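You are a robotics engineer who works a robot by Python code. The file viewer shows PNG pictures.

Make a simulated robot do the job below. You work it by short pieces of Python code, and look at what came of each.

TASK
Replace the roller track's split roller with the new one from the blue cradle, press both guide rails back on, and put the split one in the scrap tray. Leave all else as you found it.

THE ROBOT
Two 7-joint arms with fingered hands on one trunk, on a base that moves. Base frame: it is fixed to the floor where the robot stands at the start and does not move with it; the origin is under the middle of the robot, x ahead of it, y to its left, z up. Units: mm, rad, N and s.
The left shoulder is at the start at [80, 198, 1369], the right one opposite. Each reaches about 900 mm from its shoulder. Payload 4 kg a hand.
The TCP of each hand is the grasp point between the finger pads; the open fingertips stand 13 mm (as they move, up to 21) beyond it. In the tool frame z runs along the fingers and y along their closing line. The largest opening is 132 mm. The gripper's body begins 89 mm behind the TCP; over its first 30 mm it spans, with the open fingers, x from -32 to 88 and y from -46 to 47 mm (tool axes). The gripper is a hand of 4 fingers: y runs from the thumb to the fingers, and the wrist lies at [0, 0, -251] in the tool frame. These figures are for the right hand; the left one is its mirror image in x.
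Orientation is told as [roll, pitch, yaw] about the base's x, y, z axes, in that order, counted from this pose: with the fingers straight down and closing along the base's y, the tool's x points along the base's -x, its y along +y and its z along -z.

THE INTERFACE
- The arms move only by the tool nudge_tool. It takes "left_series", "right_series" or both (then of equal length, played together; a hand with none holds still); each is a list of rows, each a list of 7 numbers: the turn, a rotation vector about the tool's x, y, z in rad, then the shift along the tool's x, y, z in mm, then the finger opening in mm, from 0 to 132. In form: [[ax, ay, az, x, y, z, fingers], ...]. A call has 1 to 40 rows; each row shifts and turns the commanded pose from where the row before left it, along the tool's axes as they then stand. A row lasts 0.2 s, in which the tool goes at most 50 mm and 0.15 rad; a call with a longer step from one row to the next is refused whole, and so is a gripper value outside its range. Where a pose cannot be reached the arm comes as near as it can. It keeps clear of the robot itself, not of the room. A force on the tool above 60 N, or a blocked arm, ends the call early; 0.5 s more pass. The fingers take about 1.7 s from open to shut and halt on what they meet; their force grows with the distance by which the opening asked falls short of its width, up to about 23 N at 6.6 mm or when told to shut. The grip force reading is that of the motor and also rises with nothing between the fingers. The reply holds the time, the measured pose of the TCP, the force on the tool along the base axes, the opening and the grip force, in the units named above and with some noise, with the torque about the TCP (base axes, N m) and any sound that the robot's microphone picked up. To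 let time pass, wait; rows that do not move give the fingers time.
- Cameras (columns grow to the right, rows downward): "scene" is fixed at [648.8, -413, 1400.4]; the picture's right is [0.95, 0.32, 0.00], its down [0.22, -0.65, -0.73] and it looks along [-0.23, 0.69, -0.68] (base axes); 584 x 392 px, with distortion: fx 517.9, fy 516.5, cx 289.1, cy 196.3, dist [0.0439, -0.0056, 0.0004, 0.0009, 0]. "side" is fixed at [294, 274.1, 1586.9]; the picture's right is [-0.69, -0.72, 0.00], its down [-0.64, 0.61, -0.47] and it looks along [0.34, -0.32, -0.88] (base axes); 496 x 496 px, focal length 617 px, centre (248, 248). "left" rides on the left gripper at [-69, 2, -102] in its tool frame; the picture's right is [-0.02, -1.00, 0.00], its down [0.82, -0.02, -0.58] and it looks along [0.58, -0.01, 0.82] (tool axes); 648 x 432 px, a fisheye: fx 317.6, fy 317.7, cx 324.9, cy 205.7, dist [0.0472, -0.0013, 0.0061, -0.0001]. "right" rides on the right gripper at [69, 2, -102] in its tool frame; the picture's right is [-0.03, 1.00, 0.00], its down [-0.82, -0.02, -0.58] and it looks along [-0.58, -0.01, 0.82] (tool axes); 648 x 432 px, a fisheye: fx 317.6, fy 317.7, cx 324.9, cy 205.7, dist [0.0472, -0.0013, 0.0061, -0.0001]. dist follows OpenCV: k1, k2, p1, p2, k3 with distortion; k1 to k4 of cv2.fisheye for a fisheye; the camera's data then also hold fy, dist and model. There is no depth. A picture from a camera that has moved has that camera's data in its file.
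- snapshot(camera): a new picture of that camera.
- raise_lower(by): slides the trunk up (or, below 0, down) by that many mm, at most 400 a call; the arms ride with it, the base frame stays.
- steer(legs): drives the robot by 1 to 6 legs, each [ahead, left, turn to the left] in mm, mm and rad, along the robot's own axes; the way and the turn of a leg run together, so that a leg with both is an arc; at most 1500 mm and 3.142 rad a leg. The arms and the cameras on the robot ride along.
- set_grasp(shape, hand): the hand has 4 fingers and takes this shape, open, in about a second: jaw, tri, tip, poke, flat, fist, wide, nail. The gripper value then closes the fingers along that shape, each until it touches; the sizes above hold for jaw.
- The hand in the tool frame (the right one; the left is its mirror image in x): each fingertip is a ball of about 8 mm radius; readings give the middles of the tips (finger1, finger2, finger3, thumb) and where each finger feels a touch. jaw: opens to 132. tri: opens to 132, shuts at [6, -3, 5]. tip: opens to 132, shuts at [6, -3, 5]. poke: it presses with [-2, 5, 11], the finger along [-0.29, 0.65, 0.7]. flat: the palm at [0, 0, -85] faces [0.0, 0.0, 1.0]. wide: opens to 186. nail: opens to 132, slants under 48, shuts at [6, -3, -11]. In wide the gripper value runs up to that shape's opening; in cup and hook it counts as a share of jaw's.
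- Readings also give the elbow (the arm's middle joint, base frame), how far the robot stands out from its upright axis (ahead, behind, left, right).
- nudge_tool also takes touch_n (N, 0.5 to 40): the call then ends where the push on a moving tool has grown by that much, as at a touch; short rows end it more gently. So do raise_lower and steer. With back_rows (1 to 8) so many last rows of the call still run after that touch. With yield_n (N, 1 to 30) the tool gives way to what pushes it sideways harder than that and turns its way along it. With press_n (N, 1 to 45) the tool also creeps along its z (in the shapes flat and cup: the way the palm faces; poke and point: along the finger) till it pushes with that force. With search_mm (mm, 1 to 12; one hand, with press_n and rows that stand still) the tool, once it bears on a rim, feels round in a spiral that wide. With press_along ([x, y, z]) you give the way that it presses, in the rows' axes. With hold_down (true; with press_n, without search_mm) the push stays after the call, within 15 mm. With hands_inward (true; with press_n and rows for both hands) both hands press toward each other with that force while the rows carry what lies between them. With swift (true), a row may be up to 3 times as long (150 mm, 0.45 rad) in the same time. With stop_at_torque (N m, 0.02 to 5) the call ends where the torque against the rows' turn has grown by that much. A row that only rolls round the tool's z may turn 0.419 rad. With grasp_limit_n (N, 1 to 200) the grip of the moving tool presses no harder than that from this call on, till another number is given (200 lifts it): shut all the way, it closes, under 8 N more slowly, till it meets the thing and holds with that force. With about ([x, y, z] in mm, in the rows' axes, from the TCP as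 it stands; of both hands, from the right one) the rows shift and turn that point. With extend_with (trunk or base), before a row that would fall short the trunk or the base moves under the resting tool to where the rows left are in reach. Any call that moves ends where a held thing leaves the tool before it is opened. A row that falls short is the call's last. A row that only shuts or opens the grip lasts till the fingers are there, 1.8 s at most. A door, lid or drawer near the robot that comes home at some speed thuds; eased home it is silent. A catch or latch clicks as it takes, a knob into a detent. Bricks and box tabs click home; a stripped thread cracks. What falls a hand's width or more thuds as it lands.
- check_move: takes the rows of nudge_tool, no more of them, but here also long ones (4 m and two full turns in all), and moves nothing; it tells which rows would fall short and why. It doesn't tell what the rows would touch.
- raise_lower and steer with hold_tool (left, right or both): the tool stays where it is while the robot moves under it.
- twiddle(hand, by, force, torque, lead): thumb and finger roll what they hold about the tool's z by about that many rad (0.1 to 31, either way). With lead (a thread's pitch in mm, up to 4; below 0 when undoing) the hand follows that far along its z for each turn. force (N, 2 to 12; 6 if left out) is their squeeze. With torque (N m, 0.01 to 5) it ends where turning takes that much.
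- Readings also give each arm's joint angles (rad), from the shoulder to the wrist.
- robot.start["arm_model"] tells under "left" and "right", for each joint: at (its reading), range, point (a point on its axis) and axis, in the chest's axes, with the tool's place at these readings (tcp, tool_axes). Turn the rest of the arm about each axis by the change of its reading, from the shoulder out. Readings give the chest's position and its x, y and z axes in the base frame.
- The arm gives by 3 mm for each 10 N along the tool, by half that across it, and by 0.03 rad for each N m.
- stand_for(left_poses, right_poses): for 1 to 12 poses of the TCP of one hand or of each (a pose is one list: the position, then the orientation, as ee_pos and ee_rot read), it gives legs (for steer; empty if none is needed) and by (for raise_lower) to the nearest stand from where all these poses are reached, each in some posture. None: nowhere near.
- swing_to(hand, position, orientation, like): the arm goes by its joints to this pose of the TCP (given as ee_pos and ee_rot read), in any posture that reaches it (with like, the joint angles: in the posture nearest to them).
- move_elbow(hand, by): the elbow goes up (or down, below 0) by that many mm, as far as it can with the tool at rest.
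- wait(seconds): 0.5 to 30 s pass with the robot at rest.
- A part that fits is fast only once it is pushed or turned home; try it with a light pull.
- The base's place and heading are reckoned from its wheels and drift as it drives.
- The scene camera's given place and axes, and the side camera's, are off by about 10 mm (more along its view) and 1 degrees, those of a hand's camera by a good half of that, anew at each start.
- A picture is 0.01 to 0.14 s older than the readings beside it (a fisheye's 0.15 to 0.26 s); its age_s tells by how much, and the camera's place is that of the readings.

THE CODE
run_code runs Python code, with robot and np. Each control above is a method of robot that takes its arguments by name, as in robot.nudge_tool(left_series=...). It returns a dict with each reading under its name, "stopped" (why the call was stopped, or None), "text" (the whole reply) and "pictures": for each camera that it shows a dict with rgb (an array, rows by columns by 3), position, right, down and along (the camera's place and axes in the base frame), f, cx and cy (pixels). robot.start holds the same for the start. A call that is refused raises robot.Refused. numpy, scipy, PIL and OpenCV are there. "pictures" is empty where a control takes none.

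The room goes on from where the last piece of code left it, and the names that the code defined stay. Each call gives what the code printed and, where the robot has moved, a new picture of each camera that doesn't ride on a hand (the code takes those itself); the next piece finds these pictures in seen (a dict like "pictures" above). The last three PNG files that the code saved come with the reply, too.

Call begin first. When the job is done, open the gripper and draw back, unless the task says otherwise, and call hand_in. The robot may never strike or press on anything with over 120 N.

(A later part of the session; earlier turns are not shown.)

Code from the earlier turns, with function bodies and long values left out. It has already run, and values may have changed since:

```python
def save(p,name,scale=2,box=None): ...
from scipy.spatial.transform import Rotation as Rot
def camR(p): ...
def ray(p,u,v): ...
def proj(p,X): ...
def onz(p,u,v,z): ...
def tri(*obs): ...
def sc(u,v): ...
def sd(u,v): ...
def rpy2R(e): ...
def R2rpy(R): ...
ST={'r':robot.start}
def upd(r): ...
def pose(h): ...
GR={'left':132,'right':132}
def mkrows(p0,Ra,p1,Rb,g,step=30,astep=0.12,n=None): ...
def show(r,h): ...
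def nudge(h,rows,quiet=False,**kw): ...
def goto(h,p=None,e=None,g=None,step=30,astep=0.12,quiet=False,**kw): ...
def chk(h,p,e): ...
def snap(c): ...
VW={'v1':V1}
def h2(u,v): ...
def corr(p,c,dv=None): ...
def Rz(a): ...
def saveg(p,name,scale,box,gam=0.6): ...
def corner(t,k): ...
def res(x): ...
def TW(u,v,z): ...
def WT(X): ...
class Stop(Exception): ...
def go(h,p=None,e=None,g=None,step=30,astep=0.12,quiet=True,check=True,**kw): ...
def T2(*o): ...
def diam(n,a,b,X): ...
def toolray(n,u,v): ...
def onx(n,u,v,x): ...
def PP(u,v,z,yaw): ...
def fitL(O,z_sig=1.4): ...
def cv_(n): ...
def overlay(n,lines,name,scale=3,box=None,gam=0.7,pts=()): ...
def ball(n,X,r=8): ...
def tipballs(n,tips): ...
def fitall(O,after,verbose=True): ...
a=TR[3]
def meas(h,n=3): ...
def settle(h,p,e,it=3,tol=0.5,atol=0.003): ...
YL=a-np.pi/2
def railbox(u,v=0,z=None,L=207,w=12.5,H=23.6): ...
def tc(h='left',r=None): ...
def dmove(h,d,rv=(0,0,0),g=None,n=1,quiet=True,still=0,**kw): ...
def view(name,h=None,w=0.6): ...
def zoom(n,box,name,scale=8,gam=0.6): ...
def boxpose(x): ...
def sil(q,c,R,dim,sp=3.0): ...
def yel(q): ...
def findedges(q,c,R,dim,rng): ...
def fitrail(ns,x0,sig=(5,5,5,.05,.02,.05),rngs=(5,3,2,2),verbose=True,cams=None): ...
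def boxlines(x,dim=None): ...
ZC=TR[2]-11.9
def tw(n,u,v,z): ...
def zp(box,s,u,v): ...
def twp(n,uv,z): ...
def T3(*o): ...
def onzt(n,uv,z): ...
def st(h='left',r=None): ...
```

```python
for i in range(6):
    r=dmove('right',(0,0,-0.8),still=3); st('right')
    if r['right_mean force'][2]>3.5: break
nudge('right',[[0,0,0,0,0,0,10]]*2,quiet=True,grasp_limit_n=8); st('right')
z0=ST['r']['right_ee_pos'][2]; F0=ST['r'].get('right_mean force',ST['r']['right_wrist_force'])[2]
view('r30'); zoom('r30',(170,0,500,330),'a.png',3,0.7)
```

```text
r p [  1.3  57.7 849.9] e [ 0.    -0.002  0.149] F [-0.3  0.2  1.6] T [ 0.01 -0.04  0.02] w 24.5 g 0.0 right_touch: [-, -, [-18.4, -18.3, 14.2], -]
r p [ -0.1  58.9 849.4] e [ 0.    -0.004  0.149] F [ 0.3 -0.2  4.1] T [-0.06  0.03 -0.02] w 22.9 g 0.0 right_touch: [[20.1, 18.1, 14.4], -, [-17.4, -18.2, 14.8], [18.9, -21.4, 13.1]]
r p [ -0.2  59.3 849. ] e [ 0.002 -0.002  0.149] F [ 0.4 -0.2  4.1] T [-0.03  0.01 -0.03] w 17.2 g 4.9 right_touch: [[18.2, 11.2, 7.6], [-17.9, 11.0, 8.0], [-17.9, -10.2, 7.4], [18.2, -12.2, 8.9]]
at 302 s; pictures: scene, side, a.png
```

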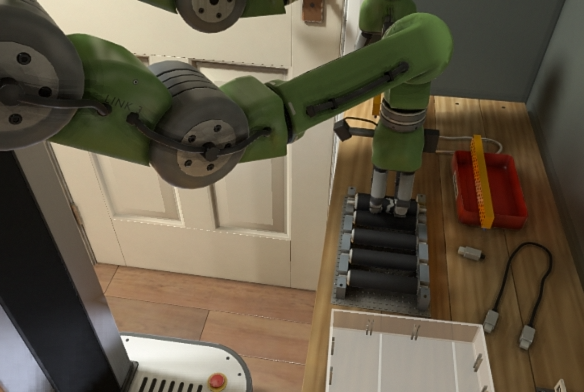

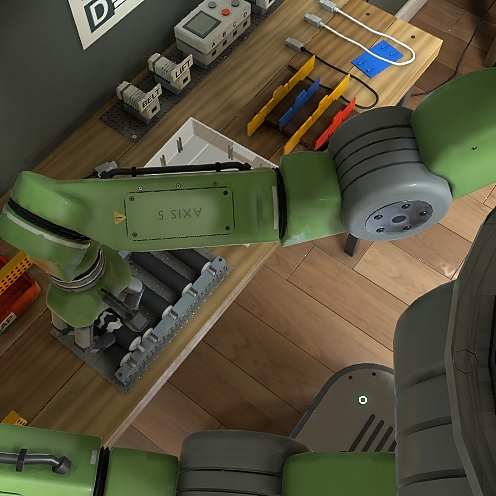

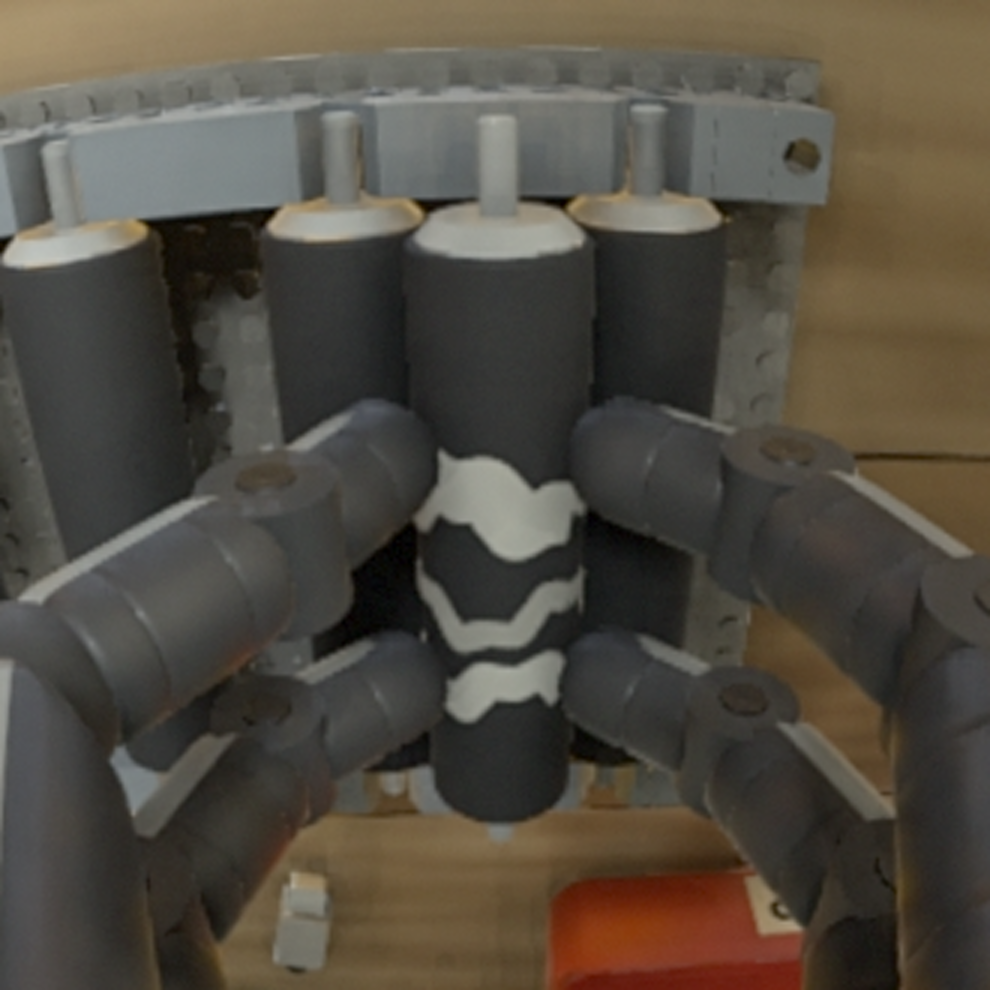

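```python
def path(h,pts,g=None,**kw):
    p0,Ra=pose(h); g=GR[h] if g is None else g; rows=[]; prev=np.zeros(3)
    for q in pts:
        q=np.array(q,float); d=Ra.T@(Rz(a)@(q-prev)); prev=q; rows.append([0,0,0,*map(float,d),g])
    return nudge(h,rows,quiet=True,**kw)
th=np.radians(np.linspace(29,90,11))
pts=[(0,23.7*(np.cos(t)-np.cos(th[0])),23.7*(np.sin(t)-np.sin(th[0]))+0.5) for t in th[1:]]
path('right',pts+[pts[-1]]*2); st('right')
view('r31'); st('right'); zoom('r31',(170,0,500,330),'a.png',3,0.7)
```

```text
r p [ -1.8  37.2 861.1] e [0.002 0.    0.149] F [ 0.4 -0.2  0.6] T [ 0.01 -0.    0.02] w 17.0 g 5.3 right_touch: [[17.4, 9.8, 8.0], [-17.9, 11.3, 8.0], [-17.9, -10.8, 7.8], [17.9, -10.3, 8.4]]
r p [ -1.7  37.4 861.2] e [ 0.002 -0.002  0.149] F [ 0.1 -0.3  0.6] T [0.   0.02 0.01] w 17.0 g 5.3 right_touch: [[18.5, 10.1, 7.7], [-17.9, 10.3, 7.8], [-18.3, -9.5, 7.6], [18.3, -10.2, 8.0]]
at 305 s; pictures: scene, side, a.png
```

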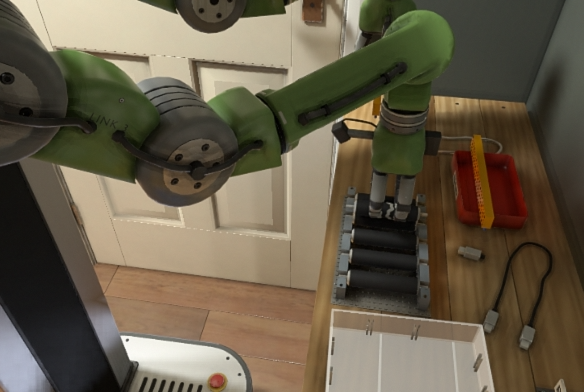

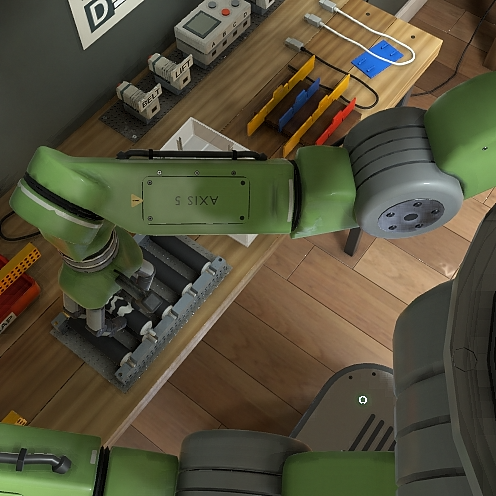

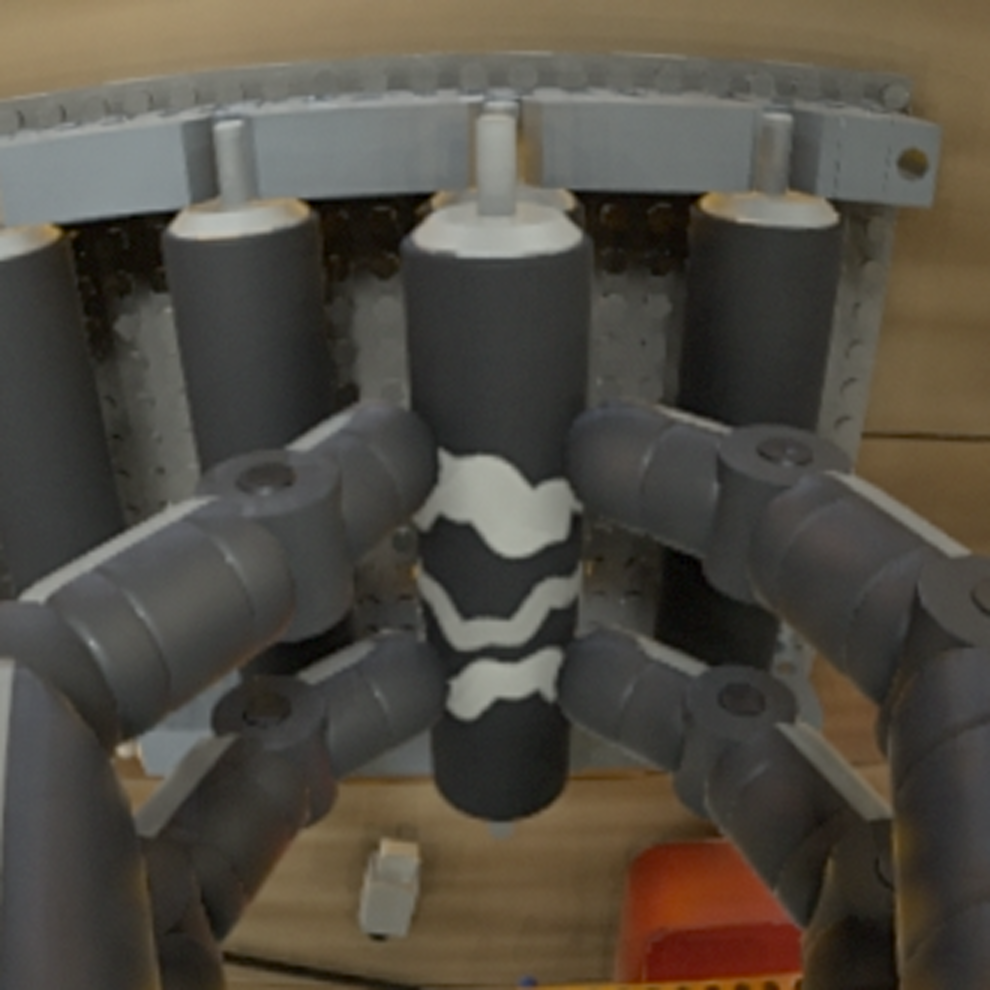

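```python
path('right',[(0.3,0.3,-2.2),(0.6,0.6,-4.4),(0.6,0.6,-6.6),(0.6,0.6,-8.8)]+[(0.6,0.6,-8.8)]*2,g=23.5); st('right')
nudge('right',[[0,0,0,0,0,0,10]]*3,quiet=True,grasp_limit_n=10); st('right')
view('r32'); st('right'); zoom('r32',(170,0,500,330),'a.png',3,0.7)
dmove('right',(0,0,4),n=2,still=2); st('right')
upd(robot.wait(seconds=4)); st('right')
```

```text
r p [ -0.2  39.5 853.6] e [ 0.002 -0.002  0.149] F [-0.1  0.   0.3] T [ 0.01 -0.02  0.03] w 25.5 g 0.2 right_touch: [[17.8, 12.4, 5.6], [-17.7, 11.4, 5.8], [-17.8, -11.7, 3.5], [19.0, -12.1, 3.7]]
r p [ -0.2  39.5 853.5] e [ 0.002 -0.002  0.149] F [-0.1 -0.3  0.4] T [-0.02  0.01  0.01] w 21.2 g 9.9 right_touch: [[18.7, 12.0, 5.2], [-19.2, 13.4, 5.0], [-17.8, -9.9, 4.4], [19.4, -11.6, 5.3]]
r p [ -0.2  39.5 853.7] e [ 0.002 -0.002  0.149] F [-0.  -0.2  0.2] T [-0.02 -0.01 -0.04] w 21.0 g 10.0 right_touch: [[18.0, 11.9, 5.1], [-18.7, 13.1, 4.7], [-17.9, -9.4, 4.9], [18.6, -11.5, 4.4]]
r p [ -0.5  39.  856.3] e [ 0.002 -0.002  0.149] F [ 0.3 -0.3 -0. ] T [-0.02 -0.02 -0.02] w 21.0 g 10.1 right_touch: [[17.9, 12.0, 4.8], [-19.3, 12.8, 5.5], [-18.1, -9.7, 5.2], [19.4, -11.5, 4.9]]
r p [ -0.6  39.  856.2] e [ 0.002 -0.002  0.149] F [-0.  -0.1 -0.3] T [ 0.   -0.04 -0.03] w 21.0 g 9.5 right_touch: [[18.8, 12.2, 5.0], [-19.0, 12.4, 4.6], [-18.1, -9.5, 5.0], [19.4, -11.8, 4.5]]
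at 313 s; pictures: scene, side, a.png
```

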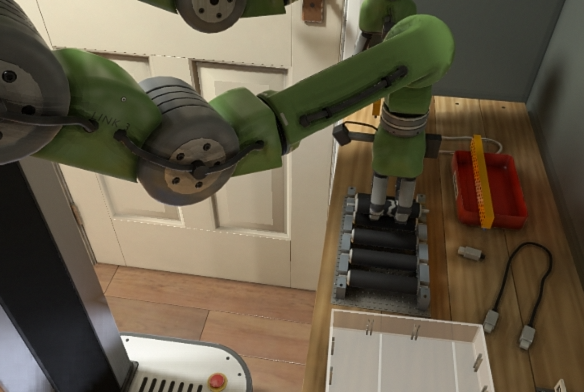

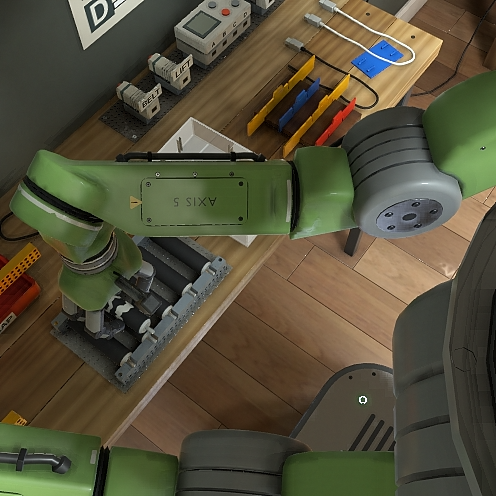

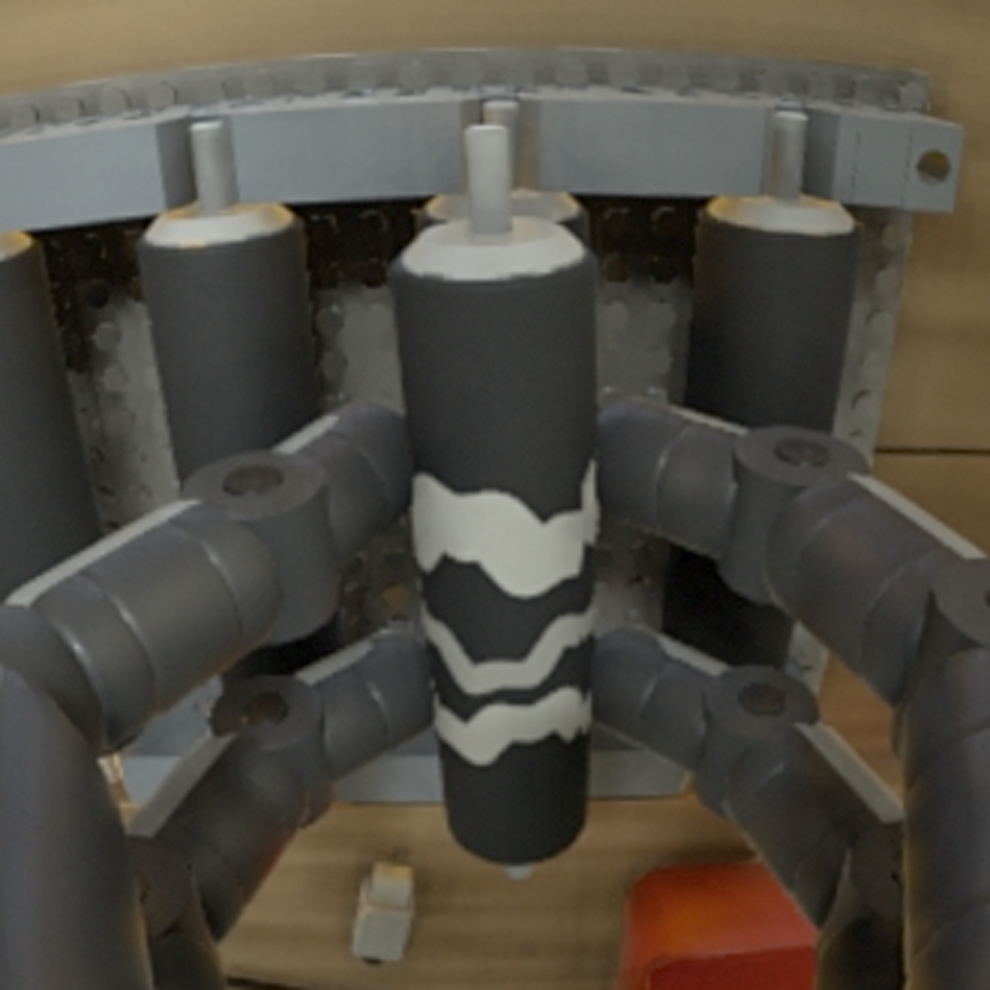

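```python
dmove('right',(0,0,65),n=6); 
go('right',TW(20,-150,930),[0,0,a]); go('right',[730,-260,930],[0,0,0]); go('right',[720,-430,925],[0,0,-0.2]); st('right')
eN=[-0.001,0.001,-1.423]
go('left',TW(-55.3,-1.2,900),eN); 
go('left',TW(-55.3,-1.2,865),eN,step=10); st()
go('left',TW(-55.3,-1.2,856),eN,step=4)
view('l20'); st()
def inhand(n,x0=None):
    p=VW[n]; t=WT(p['tcp']); 
    Rr=Rz(a).T@p['R']@(rpy2R([0,0,YL]).T@Rz(a)); x0=np.r_[t+[0,0,-4.5],Rot.from_matrix(Rr).as_rotvec()]
    x=fitrail([n],x0,sig=(3,3,.2,.001,.001,.03),verbose=False); c,R=boxpose(x)
    print(n,'rail',x[:3].round(2),x[3:].round(4),'in tool',(p['R'].T@(c-p['tcp'])).round(2),Rot.from_matrix(p['R'].T@R@(Rz(a).T@rpy2R([0,0,YL]))).as_rotvec().round(4))
    return x
for n in ('l18','l19','l20'): inhand(n)
zoom('l20',(150,0,500,400),'a.png',3,0.8)
save(snap('scene'),'b.png',8,(320,165,450,325))
```

```text
r p [  -1.6 -585.2  925.5] e [-0.002 -0.005 -0.203] F [ 0.5 -0.8  0. ] T [ 0.02 -0.    0.02] w 21.1 g 9.9 right_touch: [[18.3, 11.6, 4.9], [-19.3, 12.7, 5.0], [-18.7, -10.5, 5.3], [18.3, -12.2, 5.4]]
l p [-55.    1.1 861.8] e [ 0.002 -0.003 -1.43 ] F [-0.  -0.2 -1.4] T [-0.01  0.01  0.01] w 8.3 g 23.3 left_touch: [[-17.9, 6.6, 4.1], [17.7, 6.0, 3.7], [18.1, -7.0, 5.2], [-17.2, -7.5, 4.5]]
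l p [-56.3  -1.2 856.8] e [-0.001  0.002 -1.42 ] F [-0.2  0.2 -0.5] T [-0.02  0.01 -0.03] w 8.3 g 22.7 left_touch: [[-17.7, 6.4, 4.1], [18.2, 6.8, 3.9], [17.3, -6.8, 4.7], [-18.5, -7.1, 4.9]]
l18 rail [-56.27  -1.89 841.45] [ 0.001  0.002 -0.001] in tool [-0.39 -0.93  4.96] [-0.    -0.    -0.002]
l19 rail [-54.66   0.93 849.82] [0.001 0.001 0.002] in tool [ 1.47 -0.98  4.78] [-0. -0. -0.]
l20 rail [-55.1   -2.39 851.95] [0.002 0.001 0.002] in tool [-1.24  1.19  4.84] [-0. -0. -0.]
at 327 s; pictures: scene, side, a.png, b.png
```

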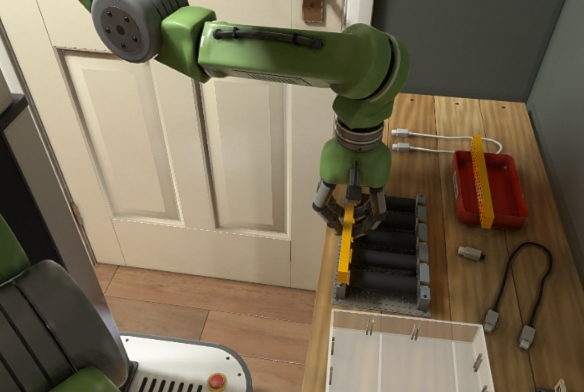

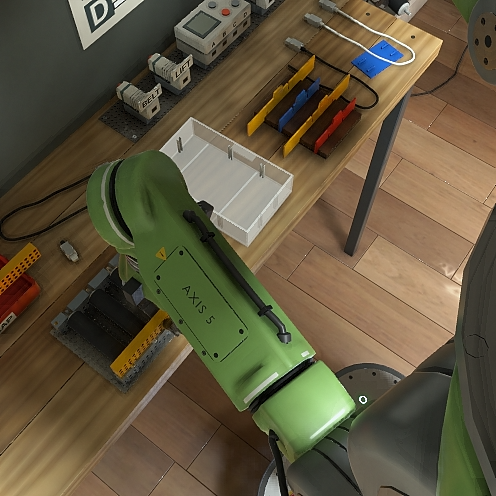

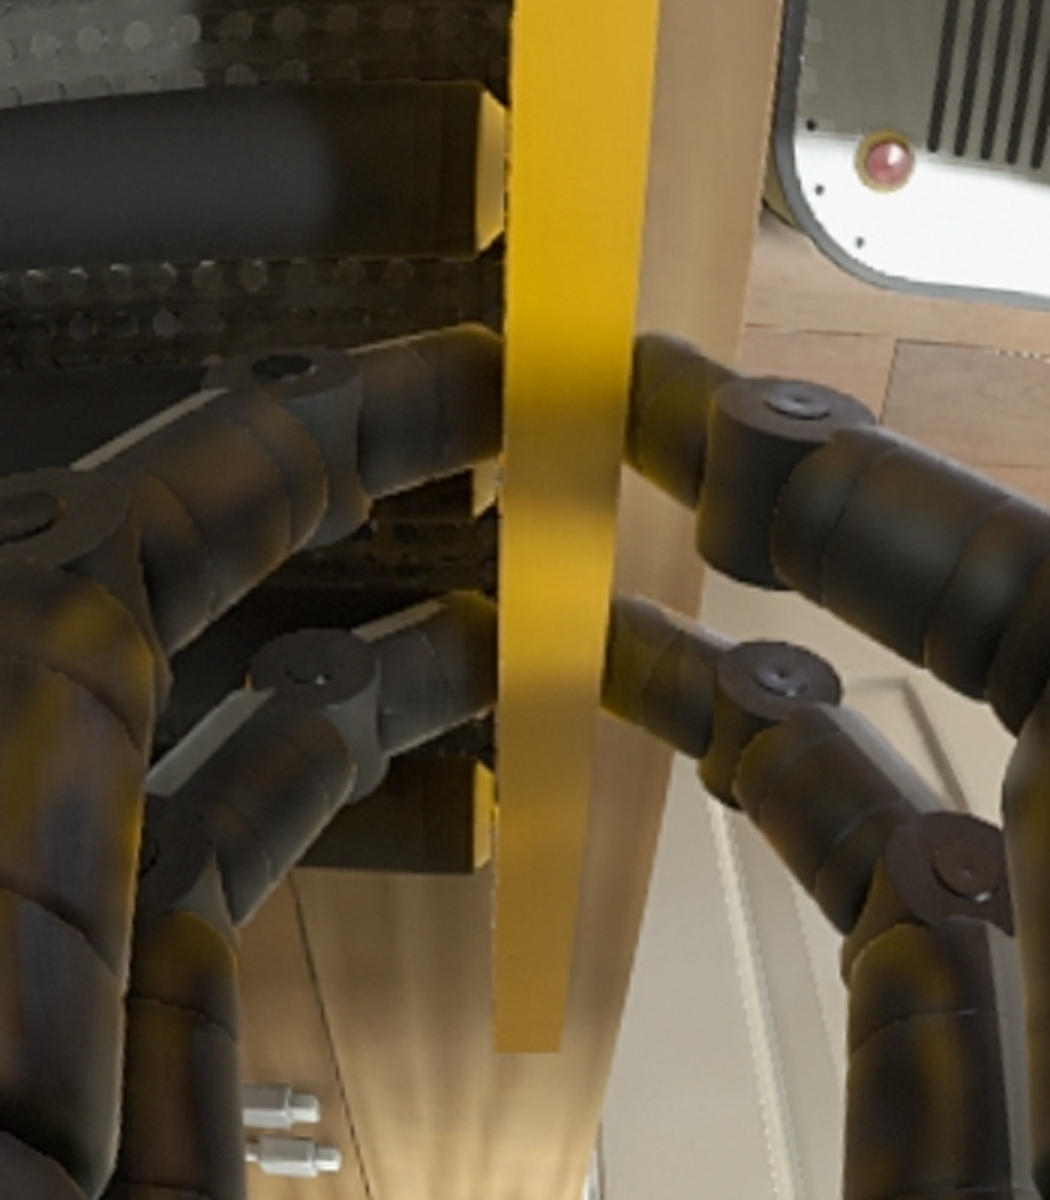

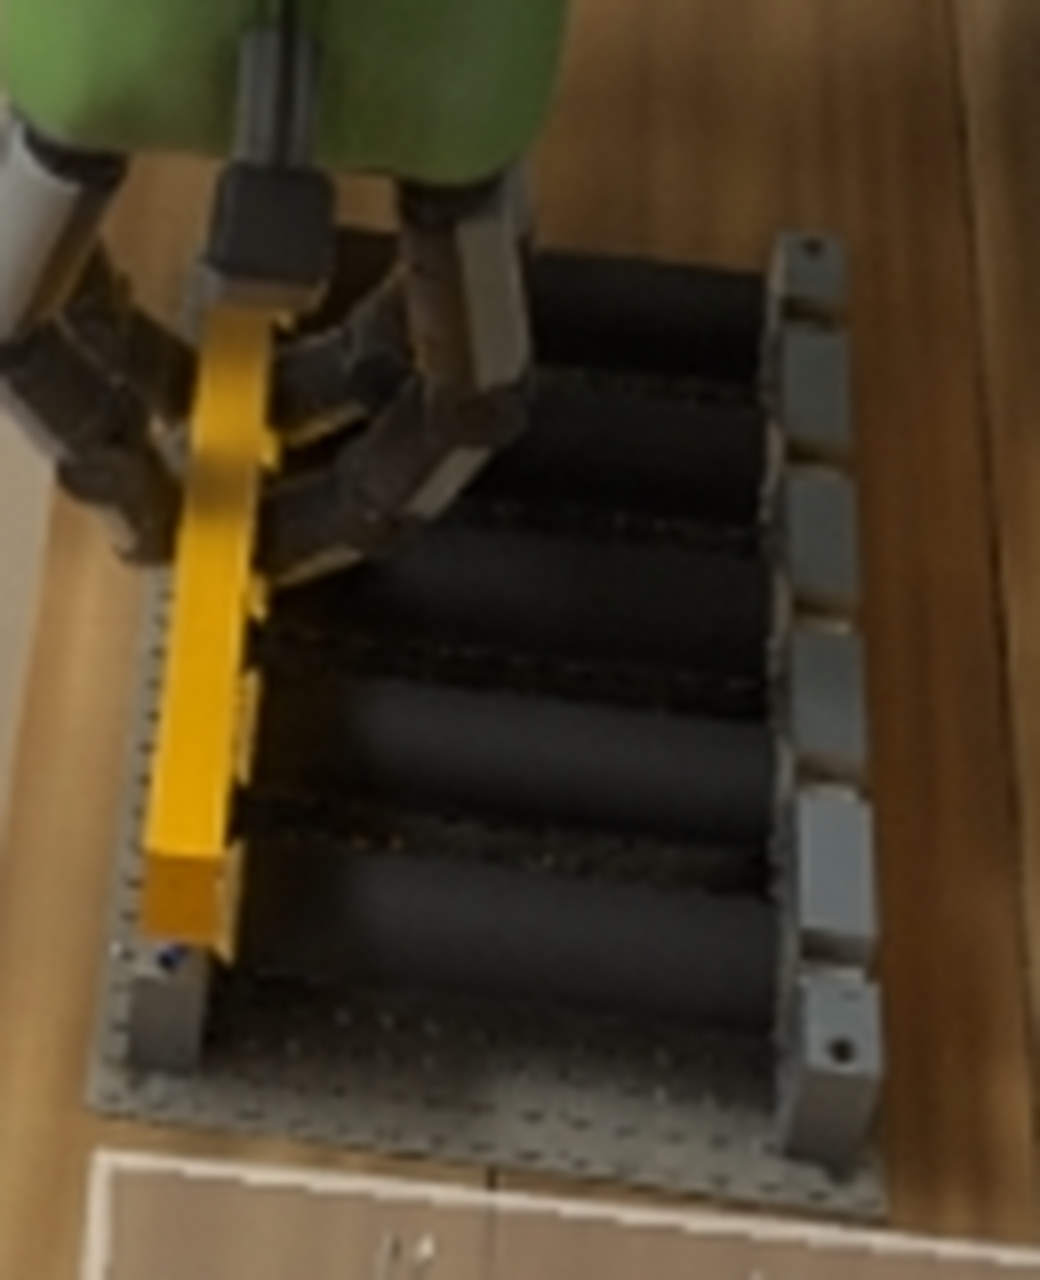

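```python
dmove('left',(0.3,0,-3),n=3,still=2); st()
for i in range(14):
    r=dmove('left',(0,0,-0.7),still=3); st()
    if r['left_mean force'][2]>4 or 'heard' in r['text']: break
view('l21'); inhand('l21')
save(snap('scene'),'b.png',10,(325,255,385,320))
```

```text
l p [-54.9  -0.6 854.1] e [-0.001  0.002 -1.42 ] F [ 0.1  0.6 -0.4] T [ 0.01 -0.   -0.03] w 8.3 g 23.0 left_touch: [[-17.9, 5.5, 4.3], [18.0, 6.3, 4.5], [17.5, -6.9, 4.9], [-18.0, -7.5, 4.9]]
l p [-55.2  -0.7 852.5] e [-0.001  0.002 -1.42 ] F [ 0.1 -0.1 -0.1] T [0.   0.02 0.  ] w 8.3 g 23.5 left_touch: [[-17.8, 6.6, 4.2], [18.0, 6.5, 3.4], [17.2, -7.3, 4.5], [-17.8, -7.3, 4.9]]
l p [-55.1  -0.7 852.6] e [-0.001  0.002 -1.42 ] F [-0.   0.5 -0.3] T [-0.03  0.    0.01] w 8.3 g 22.6 left_touch: [[-17.8, 5.6, 4.1], [18.1, 5.5, 4.6], [18.3, -7.5, 4.9], [-17.3, -7.0, 4.7]]
l p [-54.7  -0.6 852.1] e [-0.002  0.    -1.42 ] F [-1.7  0.2  2.6] T [-0.04  0.04  0.01] w 8.3 g 23.5 left_touch: [[-17.5, 5.6, 5.0], [17.7, 6.1, 4.2], [18.0, -7.5, 5.4], [-17.6, -7.1, 4.9]]
l p [-56.3  -1.4 850.9] e [-0.001 -0.001 -1.421] F [-1.5  0.5  0.8] T [-0.04  0.01 -0.01] w 8.3 g 23.5 left_touch: [[-18.1, 5.8, 3.6], [18.6, 7.1, 4.1], [18.0, -7.2, 4.8], [-17.8, -7.3, 4.5]]
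l p [-56.3  -1.4 850.9] e [-0.001 -0.001 -1.421] F [-1.2  0.2  0.6] T [-0.09  0.03  0.  ] w 8.3 g 23.2 left_touch: [[-18.2, 5.8, 4.0], [18.3, 6.0, 3.8], [17.8, -6.5, 4.5], [-18.5, -7.3, 4.7]]
l p [-55.8  -0.5 849. ] e [-0.001  0.    -1.421] F [-1.1 -0.4 -0.3] T [-0.03  0.05 -0.07] w 8.3 g 22.7 left_touch: [[-17.1, 6.2, 3.7], [18.1, 5.8, 4.5], [18.2, -7.0, 5.1], [-17.8, -7.6, 5.2]]
l p [-55.7  -0.4 848.7] e [-0.001  0.    -1.421] F [-2.6 -0.4  0.3] T [-0.02  0.04 -0.02] w 8.3 g 23.0 left_touch: [[-18.3, 6.4, 4.5], [17.9, 6.1, 3.3], [18.0, -6.8, 4.4], [-18.6, -7.0, 4.7]]
l p [-56.1  -0.7 847.8] e [-0.001  0.    -1.421] F [-0.9 -0.2  0. ] T [ 0.02  0.05 -0.04] w 8.3 g 23.1 left_touch: [[-18.0, 6.4, 3.0], [17.2, 6.2, 3.8], [18.9, -7.6, 5.0], [-17.9, -6.3, 4.8]]
l p [-55.9  -0.6 847.5] e [-0.001  0.    -1.421] F [-2.1 -1.   0.7] T [ 0.01  0.06 -0.02] w 8.3 g 22.6 left_touch: [[-18.0, 6.9, 3.6], [17.1, 5.8, 3.8], [17.2, -7.1, 5.4], [-18.3, -6.8, 4.5]]
l p [-55.9  -0.  847.2] e [-0.001  0.002 -1.422] F [-0.2 -0.1  0.5] T [0.01 0.04 0.  ] w 8.3 g 23.2 left_touch: [[-18.4, 6.3, 3.9], [18.5, 6.6, 4.2], [18.0, -7.3, 5.4], [-17.8, -6.8, 4.3]]
l p [-55.6  -0.  847.1] e [-0.003  0.002 -1.422] F [-1.3 -0.2  1. ] T [ 0.04  0.04 -0.03] w 8.3 g 23.0 left_touch: [[-18.1, 6.7, 3.9], [18.0, 5.4, 3.6], [18.1, -7.0, 4.6], [-17.8, -7.4, 5.1]]
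l p [-55.6  -0.2 847. ] e [-0.003  0.002 -1.422] F [-1.  -0.1  3.4] T [-0.01  0.09 -0.03] w 8.3 g 23.0 left_touch: [[-17.7, 5.8, 4.0], [17.6, 5.4, 4.4], [18.2, -7.1, 4.8], [-18.2, -7.0, 5.0]] heard: snap
l21 rail [-55.99  -0.79 841.36] [ 0.002  0.003 -0.002] in tool [-0.56 -0.33  5.64] [-0.    -0.     0.001]
at 340 s; pictures: scene, side, b.png
```

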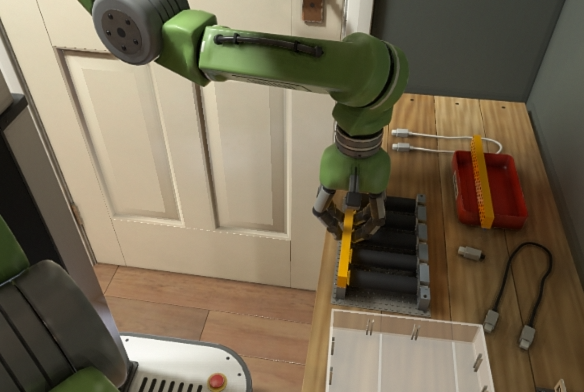

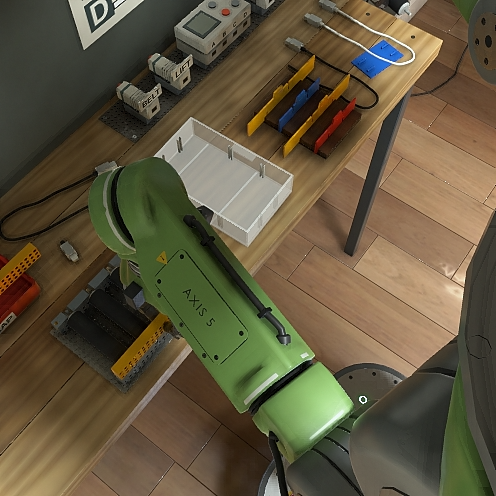

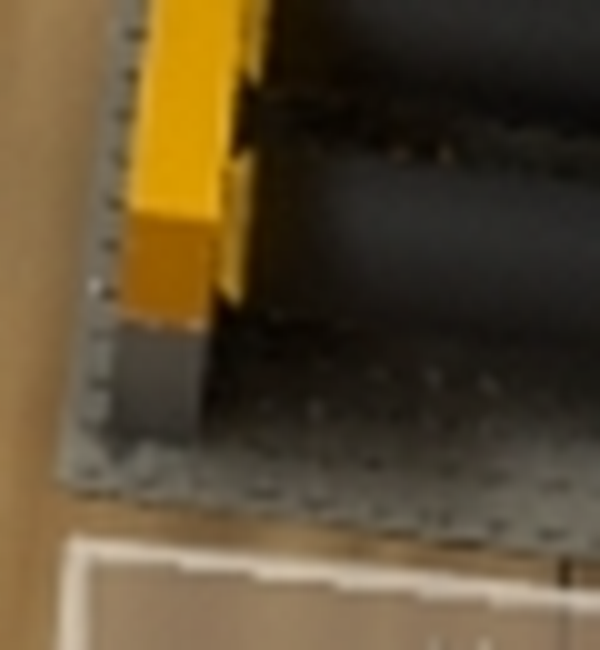

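```python
def sts(h='left'):
    r=ST['r']; F=r.get(h+'_mean force',r[h+'_wrist_force'])
    print(h[0],'p',WT(r[h+'_ee_pos']).round(1),'e',np.array(r[h+'_ee_rot']),'F',(Rz(a).T@np.array(F)).round(1),'T',(Rz(a).T@np.array(r[h+'_ft_torque'])).round(2),'w',r[h+'_grip_width'],r['stopped'] or '',[l for l in r['text'].split('\n') if 'heard' in l])
    return F[2]
for i in range(6):
    dmove('left',(0,0,-0.7),still=3)
    if sts()>10: break
for i in range(10):
    dmove('left',(0,0,0.6),still=3)
    if sts()<-1.5: break
dmove('left',(0,0,-1.0),still=3); sts()
for g in (14,32):
    nudge('left',[[0,0,0,0,0,0,g]]*2,quiet=True); sts()
dmove('left',(0,0,45),n=5); sts()
view('l22'); xn=fitrail(['l22'],[-56,0,ZC,0,0,0],sig=(3,3,.3,.002,.002,.03))
overlay('l22',boxlines(xn),'a.png',2)
```

```text
l p [-55.6  -0.2 847. ] e [-0.003  0.002 -1.422] F [-1.  -0.9  3.3] T [-0.02  0.06 -0.05] w 8.3  []
l p [-55.6  -0.2 846.9] e [-0.003  0.002 -1.422] F [-1.5  0.4  5. ] T [ 0.01  0.09 -0.05] w 8.3  []
l p [-55.5  -0.3 846.8] e [-0.003  0.002 -1.422] F [-3.9  0.3  8.4] T [ 0.03  0.13 -0.08] w 8.6  []
l p [-55.4  -0.3 846.7] e [-0.003  0.002 -1.422] F [-5.2  0.2 10.4] T [ 0.04  0.09 -0.04] w 8.6  []
l p [-55.4  -0.3 846.7] e [-0.003  0.002 -1.422] F [-5.2  0.3  8.8] T [ 0.01  0.16 -0.1 ] w 8.6  []
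l p [-55.4  -0.3 846.7] e [-0.003  0.002 -1.422] F [-4.8  0.3  8.5] T [-0.02  0.11 -0.02] w 8.6  []
l p [-55.4  -0.3 846.8] e [-0.004  0.001 -1.421] F [-4.6  0.   6.9] T [ 0.03  0.11 -0.02] w 8.6  []
l p [-55.5  -0.3 846.9] e [-0.002  0.001 -1.421] F [-1.2  0.1  3.5] T [ 0.02  0.08 -0.02] w 8.6  []
l p [-55.5  -0.3 846.9] e [-0.002  0.001 -1.421] F [-1.3  0.1  3.4] T [ 0.02  0.07 -0.02] w 8.6  []
l p [-55.5  -0.3 847. ] e [-0.004  0.001 -1.421] F [-2.4 -0.4  1.5] T [ 0.    0.08 -0.02] w 8.6  []
l p [-55.5  -0.2 847.1] e [-0.004  0.001 -1.421] F [-1.9 -0.9 -0.6] T [ 0.02  0.06 -0.05] w 8.6  []
l p [-55.5  -0.2 847.1] e [-0.004  0.001 -1.421] F [-2.4 -0.8 -1.1] T [-0.01  0.07 -0.05] w 8.6  []
l p [-55.5  -0.2 847.2] e [-0.004  0.001 -1.421] F [-2.2 -0.5 -2.9] T [-0.04  0.08 -0.06] w 8.6  []
l p [-55.5  -0.2 847.1] e [-0.004  0.001 -1.421] F [-2.8 -0.6 -2.1] T [ 0.02  0.09 -0.05] w 8.6  []
l p [-53.2  -0.4 846.2] e [-0.006  0.001 -1.421] F [-2.  -0.1 -0.1] T [ 0.01  0.01 -0.01] w 14.5  []
l p [-53.   -0.4 846.1] e [-0.004  0.001 -1.421] F [-0.3  0.   0.1] T [-0.02  0.    0.01] w 32.8  []
l p [-53.9   0.1 892.9] e [-0.006  0.001 -1.421] F [ 0.2 -0.7 -0.5] T [ 0.01 -0.02  0.02] w 32.8  []
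['l22'] x [-56.39   0.42 839.11] [-0. -0.  0.] sg [0.06 0.84 0.67] [0.002 0.002 0.001] n [97] med 0.28
at 358 s; pictures: scene, side, a.png
```

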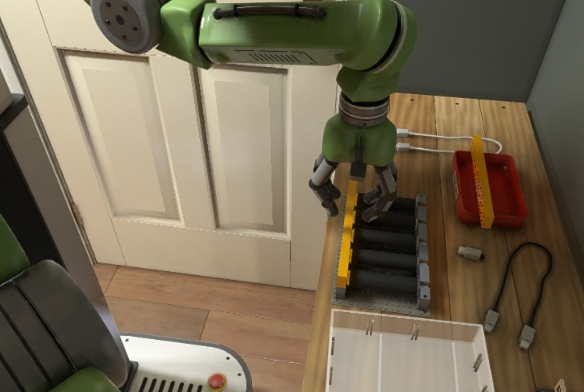

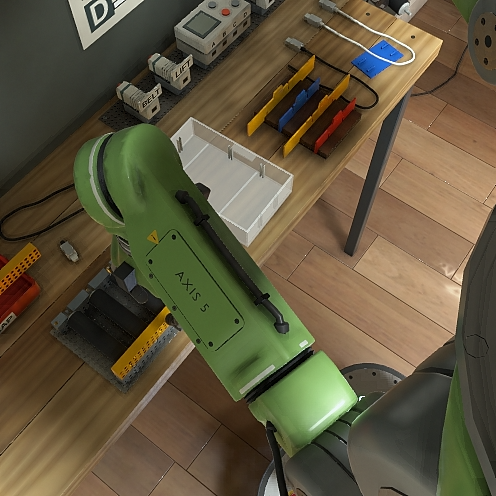

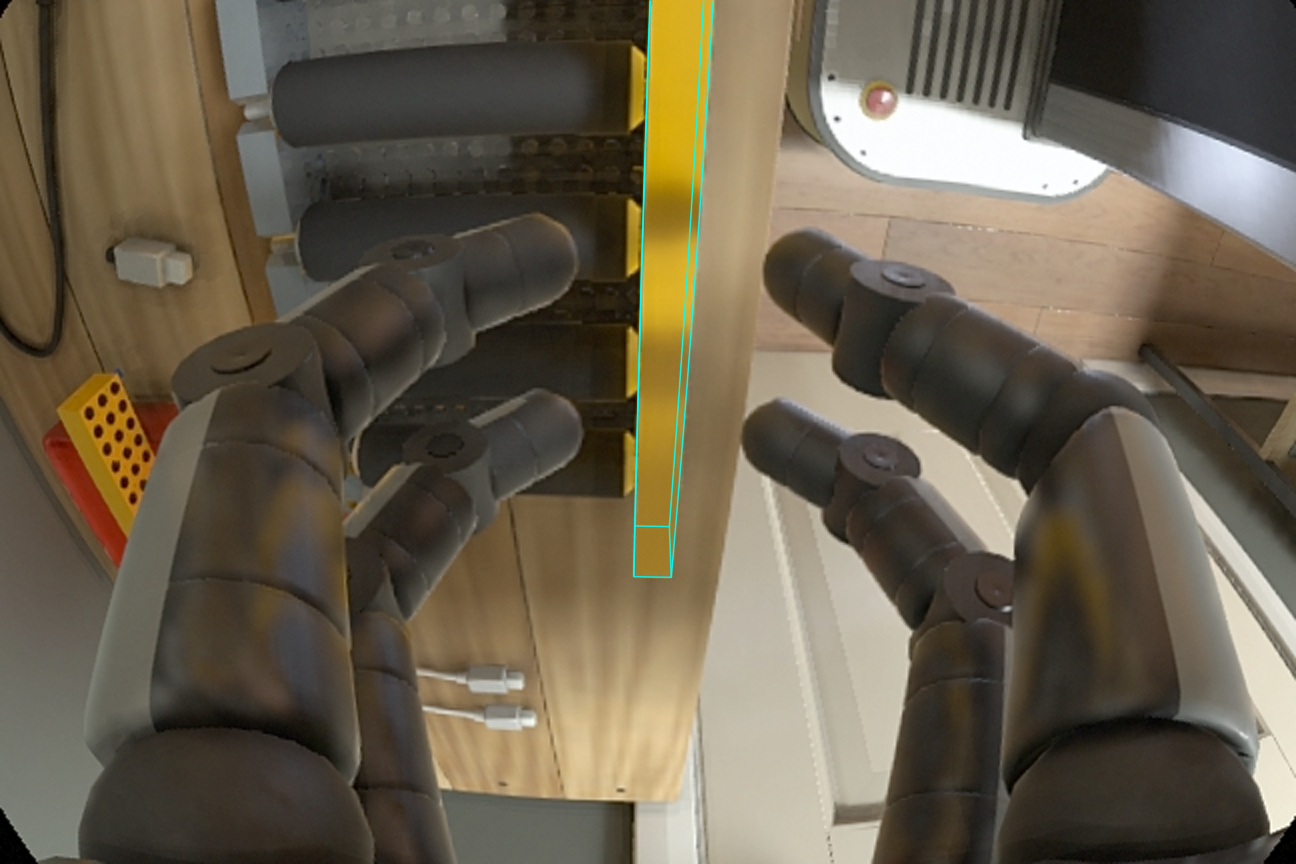

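```python
eP=[0,0,YL-0.009]
go('left',TW(100,120,905),eP)
go('left',TW(150.5,146,885),eP); view('l23'); sts()
xp=fitrail(['l23'],[150.5,146,840.4,0,0,-0.008],sig=(3,3,.1,.002,.002,.03))
go('left',TW(150.5,146,845.5),eP,step=5,touch_n=4); view('l24'); sts()
xp=fitrail(['l24'],[150.5,146,840.4,0,0,-0.008],sig=(3,3,.1,.002,.002,.03))
overlay('l24',boxlines(xp),'a.png',2)
```

```text
l p [152.3 144.1 882.3] e [ 0.002  0.002 -1.43 ] F [-0.   0.1  0.1] T [-0.01  0.    0.  ] w 32.8  []
['l23'] x [149.57 146.47 840.38] [-0.001  0.002 -0.009] sg [0.04 0.36 0.1 ] [0.002 0.002 0.001] n [85] med 0.38
l p [150.3 148.2 847.8] e [ 0.003  0.002 -1.43 ] F [ 0.3 -0.1  0.3] T [-0.   -0.01 -0.02] w 32.8  []
['l24'] x [149.69 145.3  840.35] [-0.002 -0.    -0.01 ] sg [0.03 0.63 0.11] [0.003 0.002 0.001] n [90] med 0.33
at 364 s; pictures: scene, side, a.png
```

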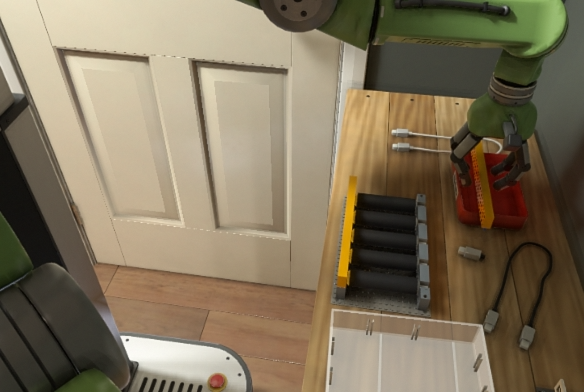

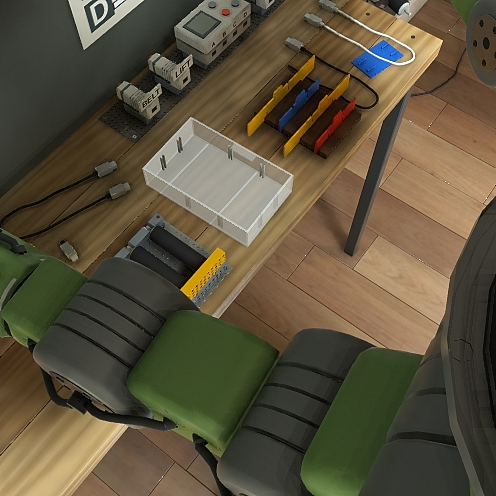

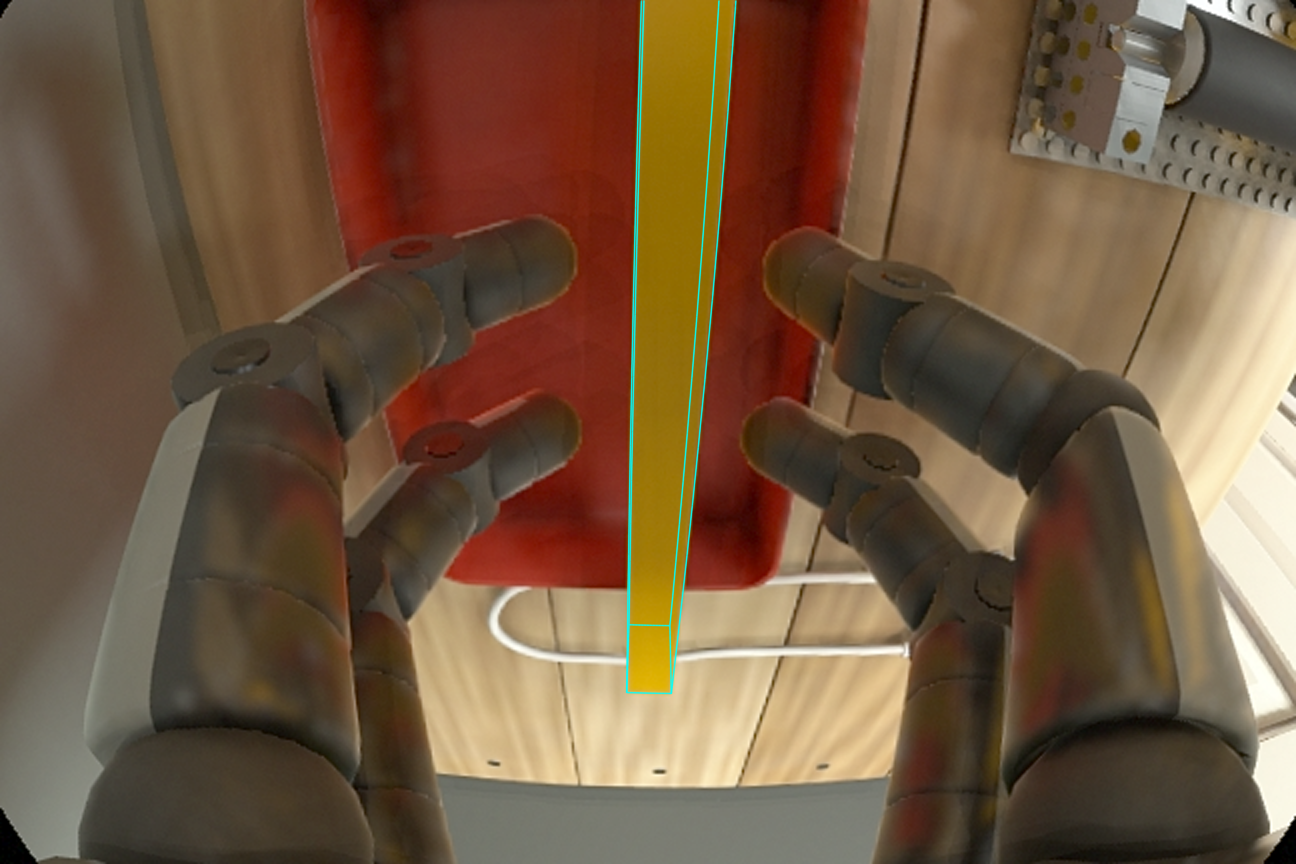

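```python
dmove('left',(0,-2,-2),n=2,still=2); sts()
nudge('left',[[0,0,0,0,0,0,17]]*2,quiet=True); sts()
nudge('left',[[0,0,0,0,0,0,0]]*3,quiet=True); view('l25'); st()
inhand('l25')
dmove('left',(0,0,45),n=7); view('l26'); st(); inhand('l26')
eF=[0,0,YL]
go('left',TW(55.8,-0.8,890),eF,step=20)
go('left',TW(55.8,-0.8,866),eF,step=8)
go('left',TW(55.8,-0.8,857),eF,step=4)
view('l27',w=1.2); sts(); inhand('l27')
SC=snap('scene'); SD=snap('side')
save(SC,'a.png',10,(390,250,460,325)); save(SD,'b.png',10,(30,280,110,360)); zoom('l27',(150,0,500,400),'c.png',3,0.8)
```

```text
l p [150.6 144.9 846.7] e [ 0.002  0.002 -1.43 ] F [ 0.2 -0.2 -0.3] T [0.01 0.02 0.01] w 32.8  []
l p [150.6 145.  846.7] e [ 0.003  0.002 -1.43 ] F [-0.   0.   0.2] T [-0.03  0.02  0.01] w 17.6  []
l p [150.6 145.  846.7] e [ 0.003  0.002 -1.43 ] F [ 0.4 -0.1 -0.1] T [-0.02  0.03 -0.02] w 9.9 g 23.4 left_touch: [[-18.0, 6.6, 4.2], [18.4, 6.4, 4.3], [17.4, -6.5, 4.9], [-17.8, -6.2, 3.6]]
l25 rail [150.96 147.48 842.29] [ 0.002 -0.003 -0.01 ] in tool [2.51 0.35 4.41] [ 0.    -0.     0.001]
l p [150. 147. 891.] e [ 0.003  0.002 -1.43 ] F [-0.   0.1  0.1] T [ 0.01 -0.    0.01] w 9.9 g 22.8 left_touch: [[-17.7, 5.9, 3.7], [18.1, 6.0, 4.2], [18.6, -5.2, 5.4], [-18.8, -6.2, 4.0]]
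l26 rail [149.48 148.02 885.71] [ 0.001 -0.003 -0.01 ] in tool [ 1.02 -0.52  5.29] [-0.    -0.001  0.001]
l p [ 53.9  -2.9 855.3] e [ 0.001 -0.002 -1.419] F [ 0.   0.2 -0.1] T [ 0.    0.01 -0.01] w 10.0  []
l27 rail [ 54.31  -1.46 850.22] [-0.002 -0.001  0.006] in tool [1.43 0.43 5.08] [-0.     0.    -0.003]
at 377 s; pictures: scene, side, a.png, b.png, c.png
```

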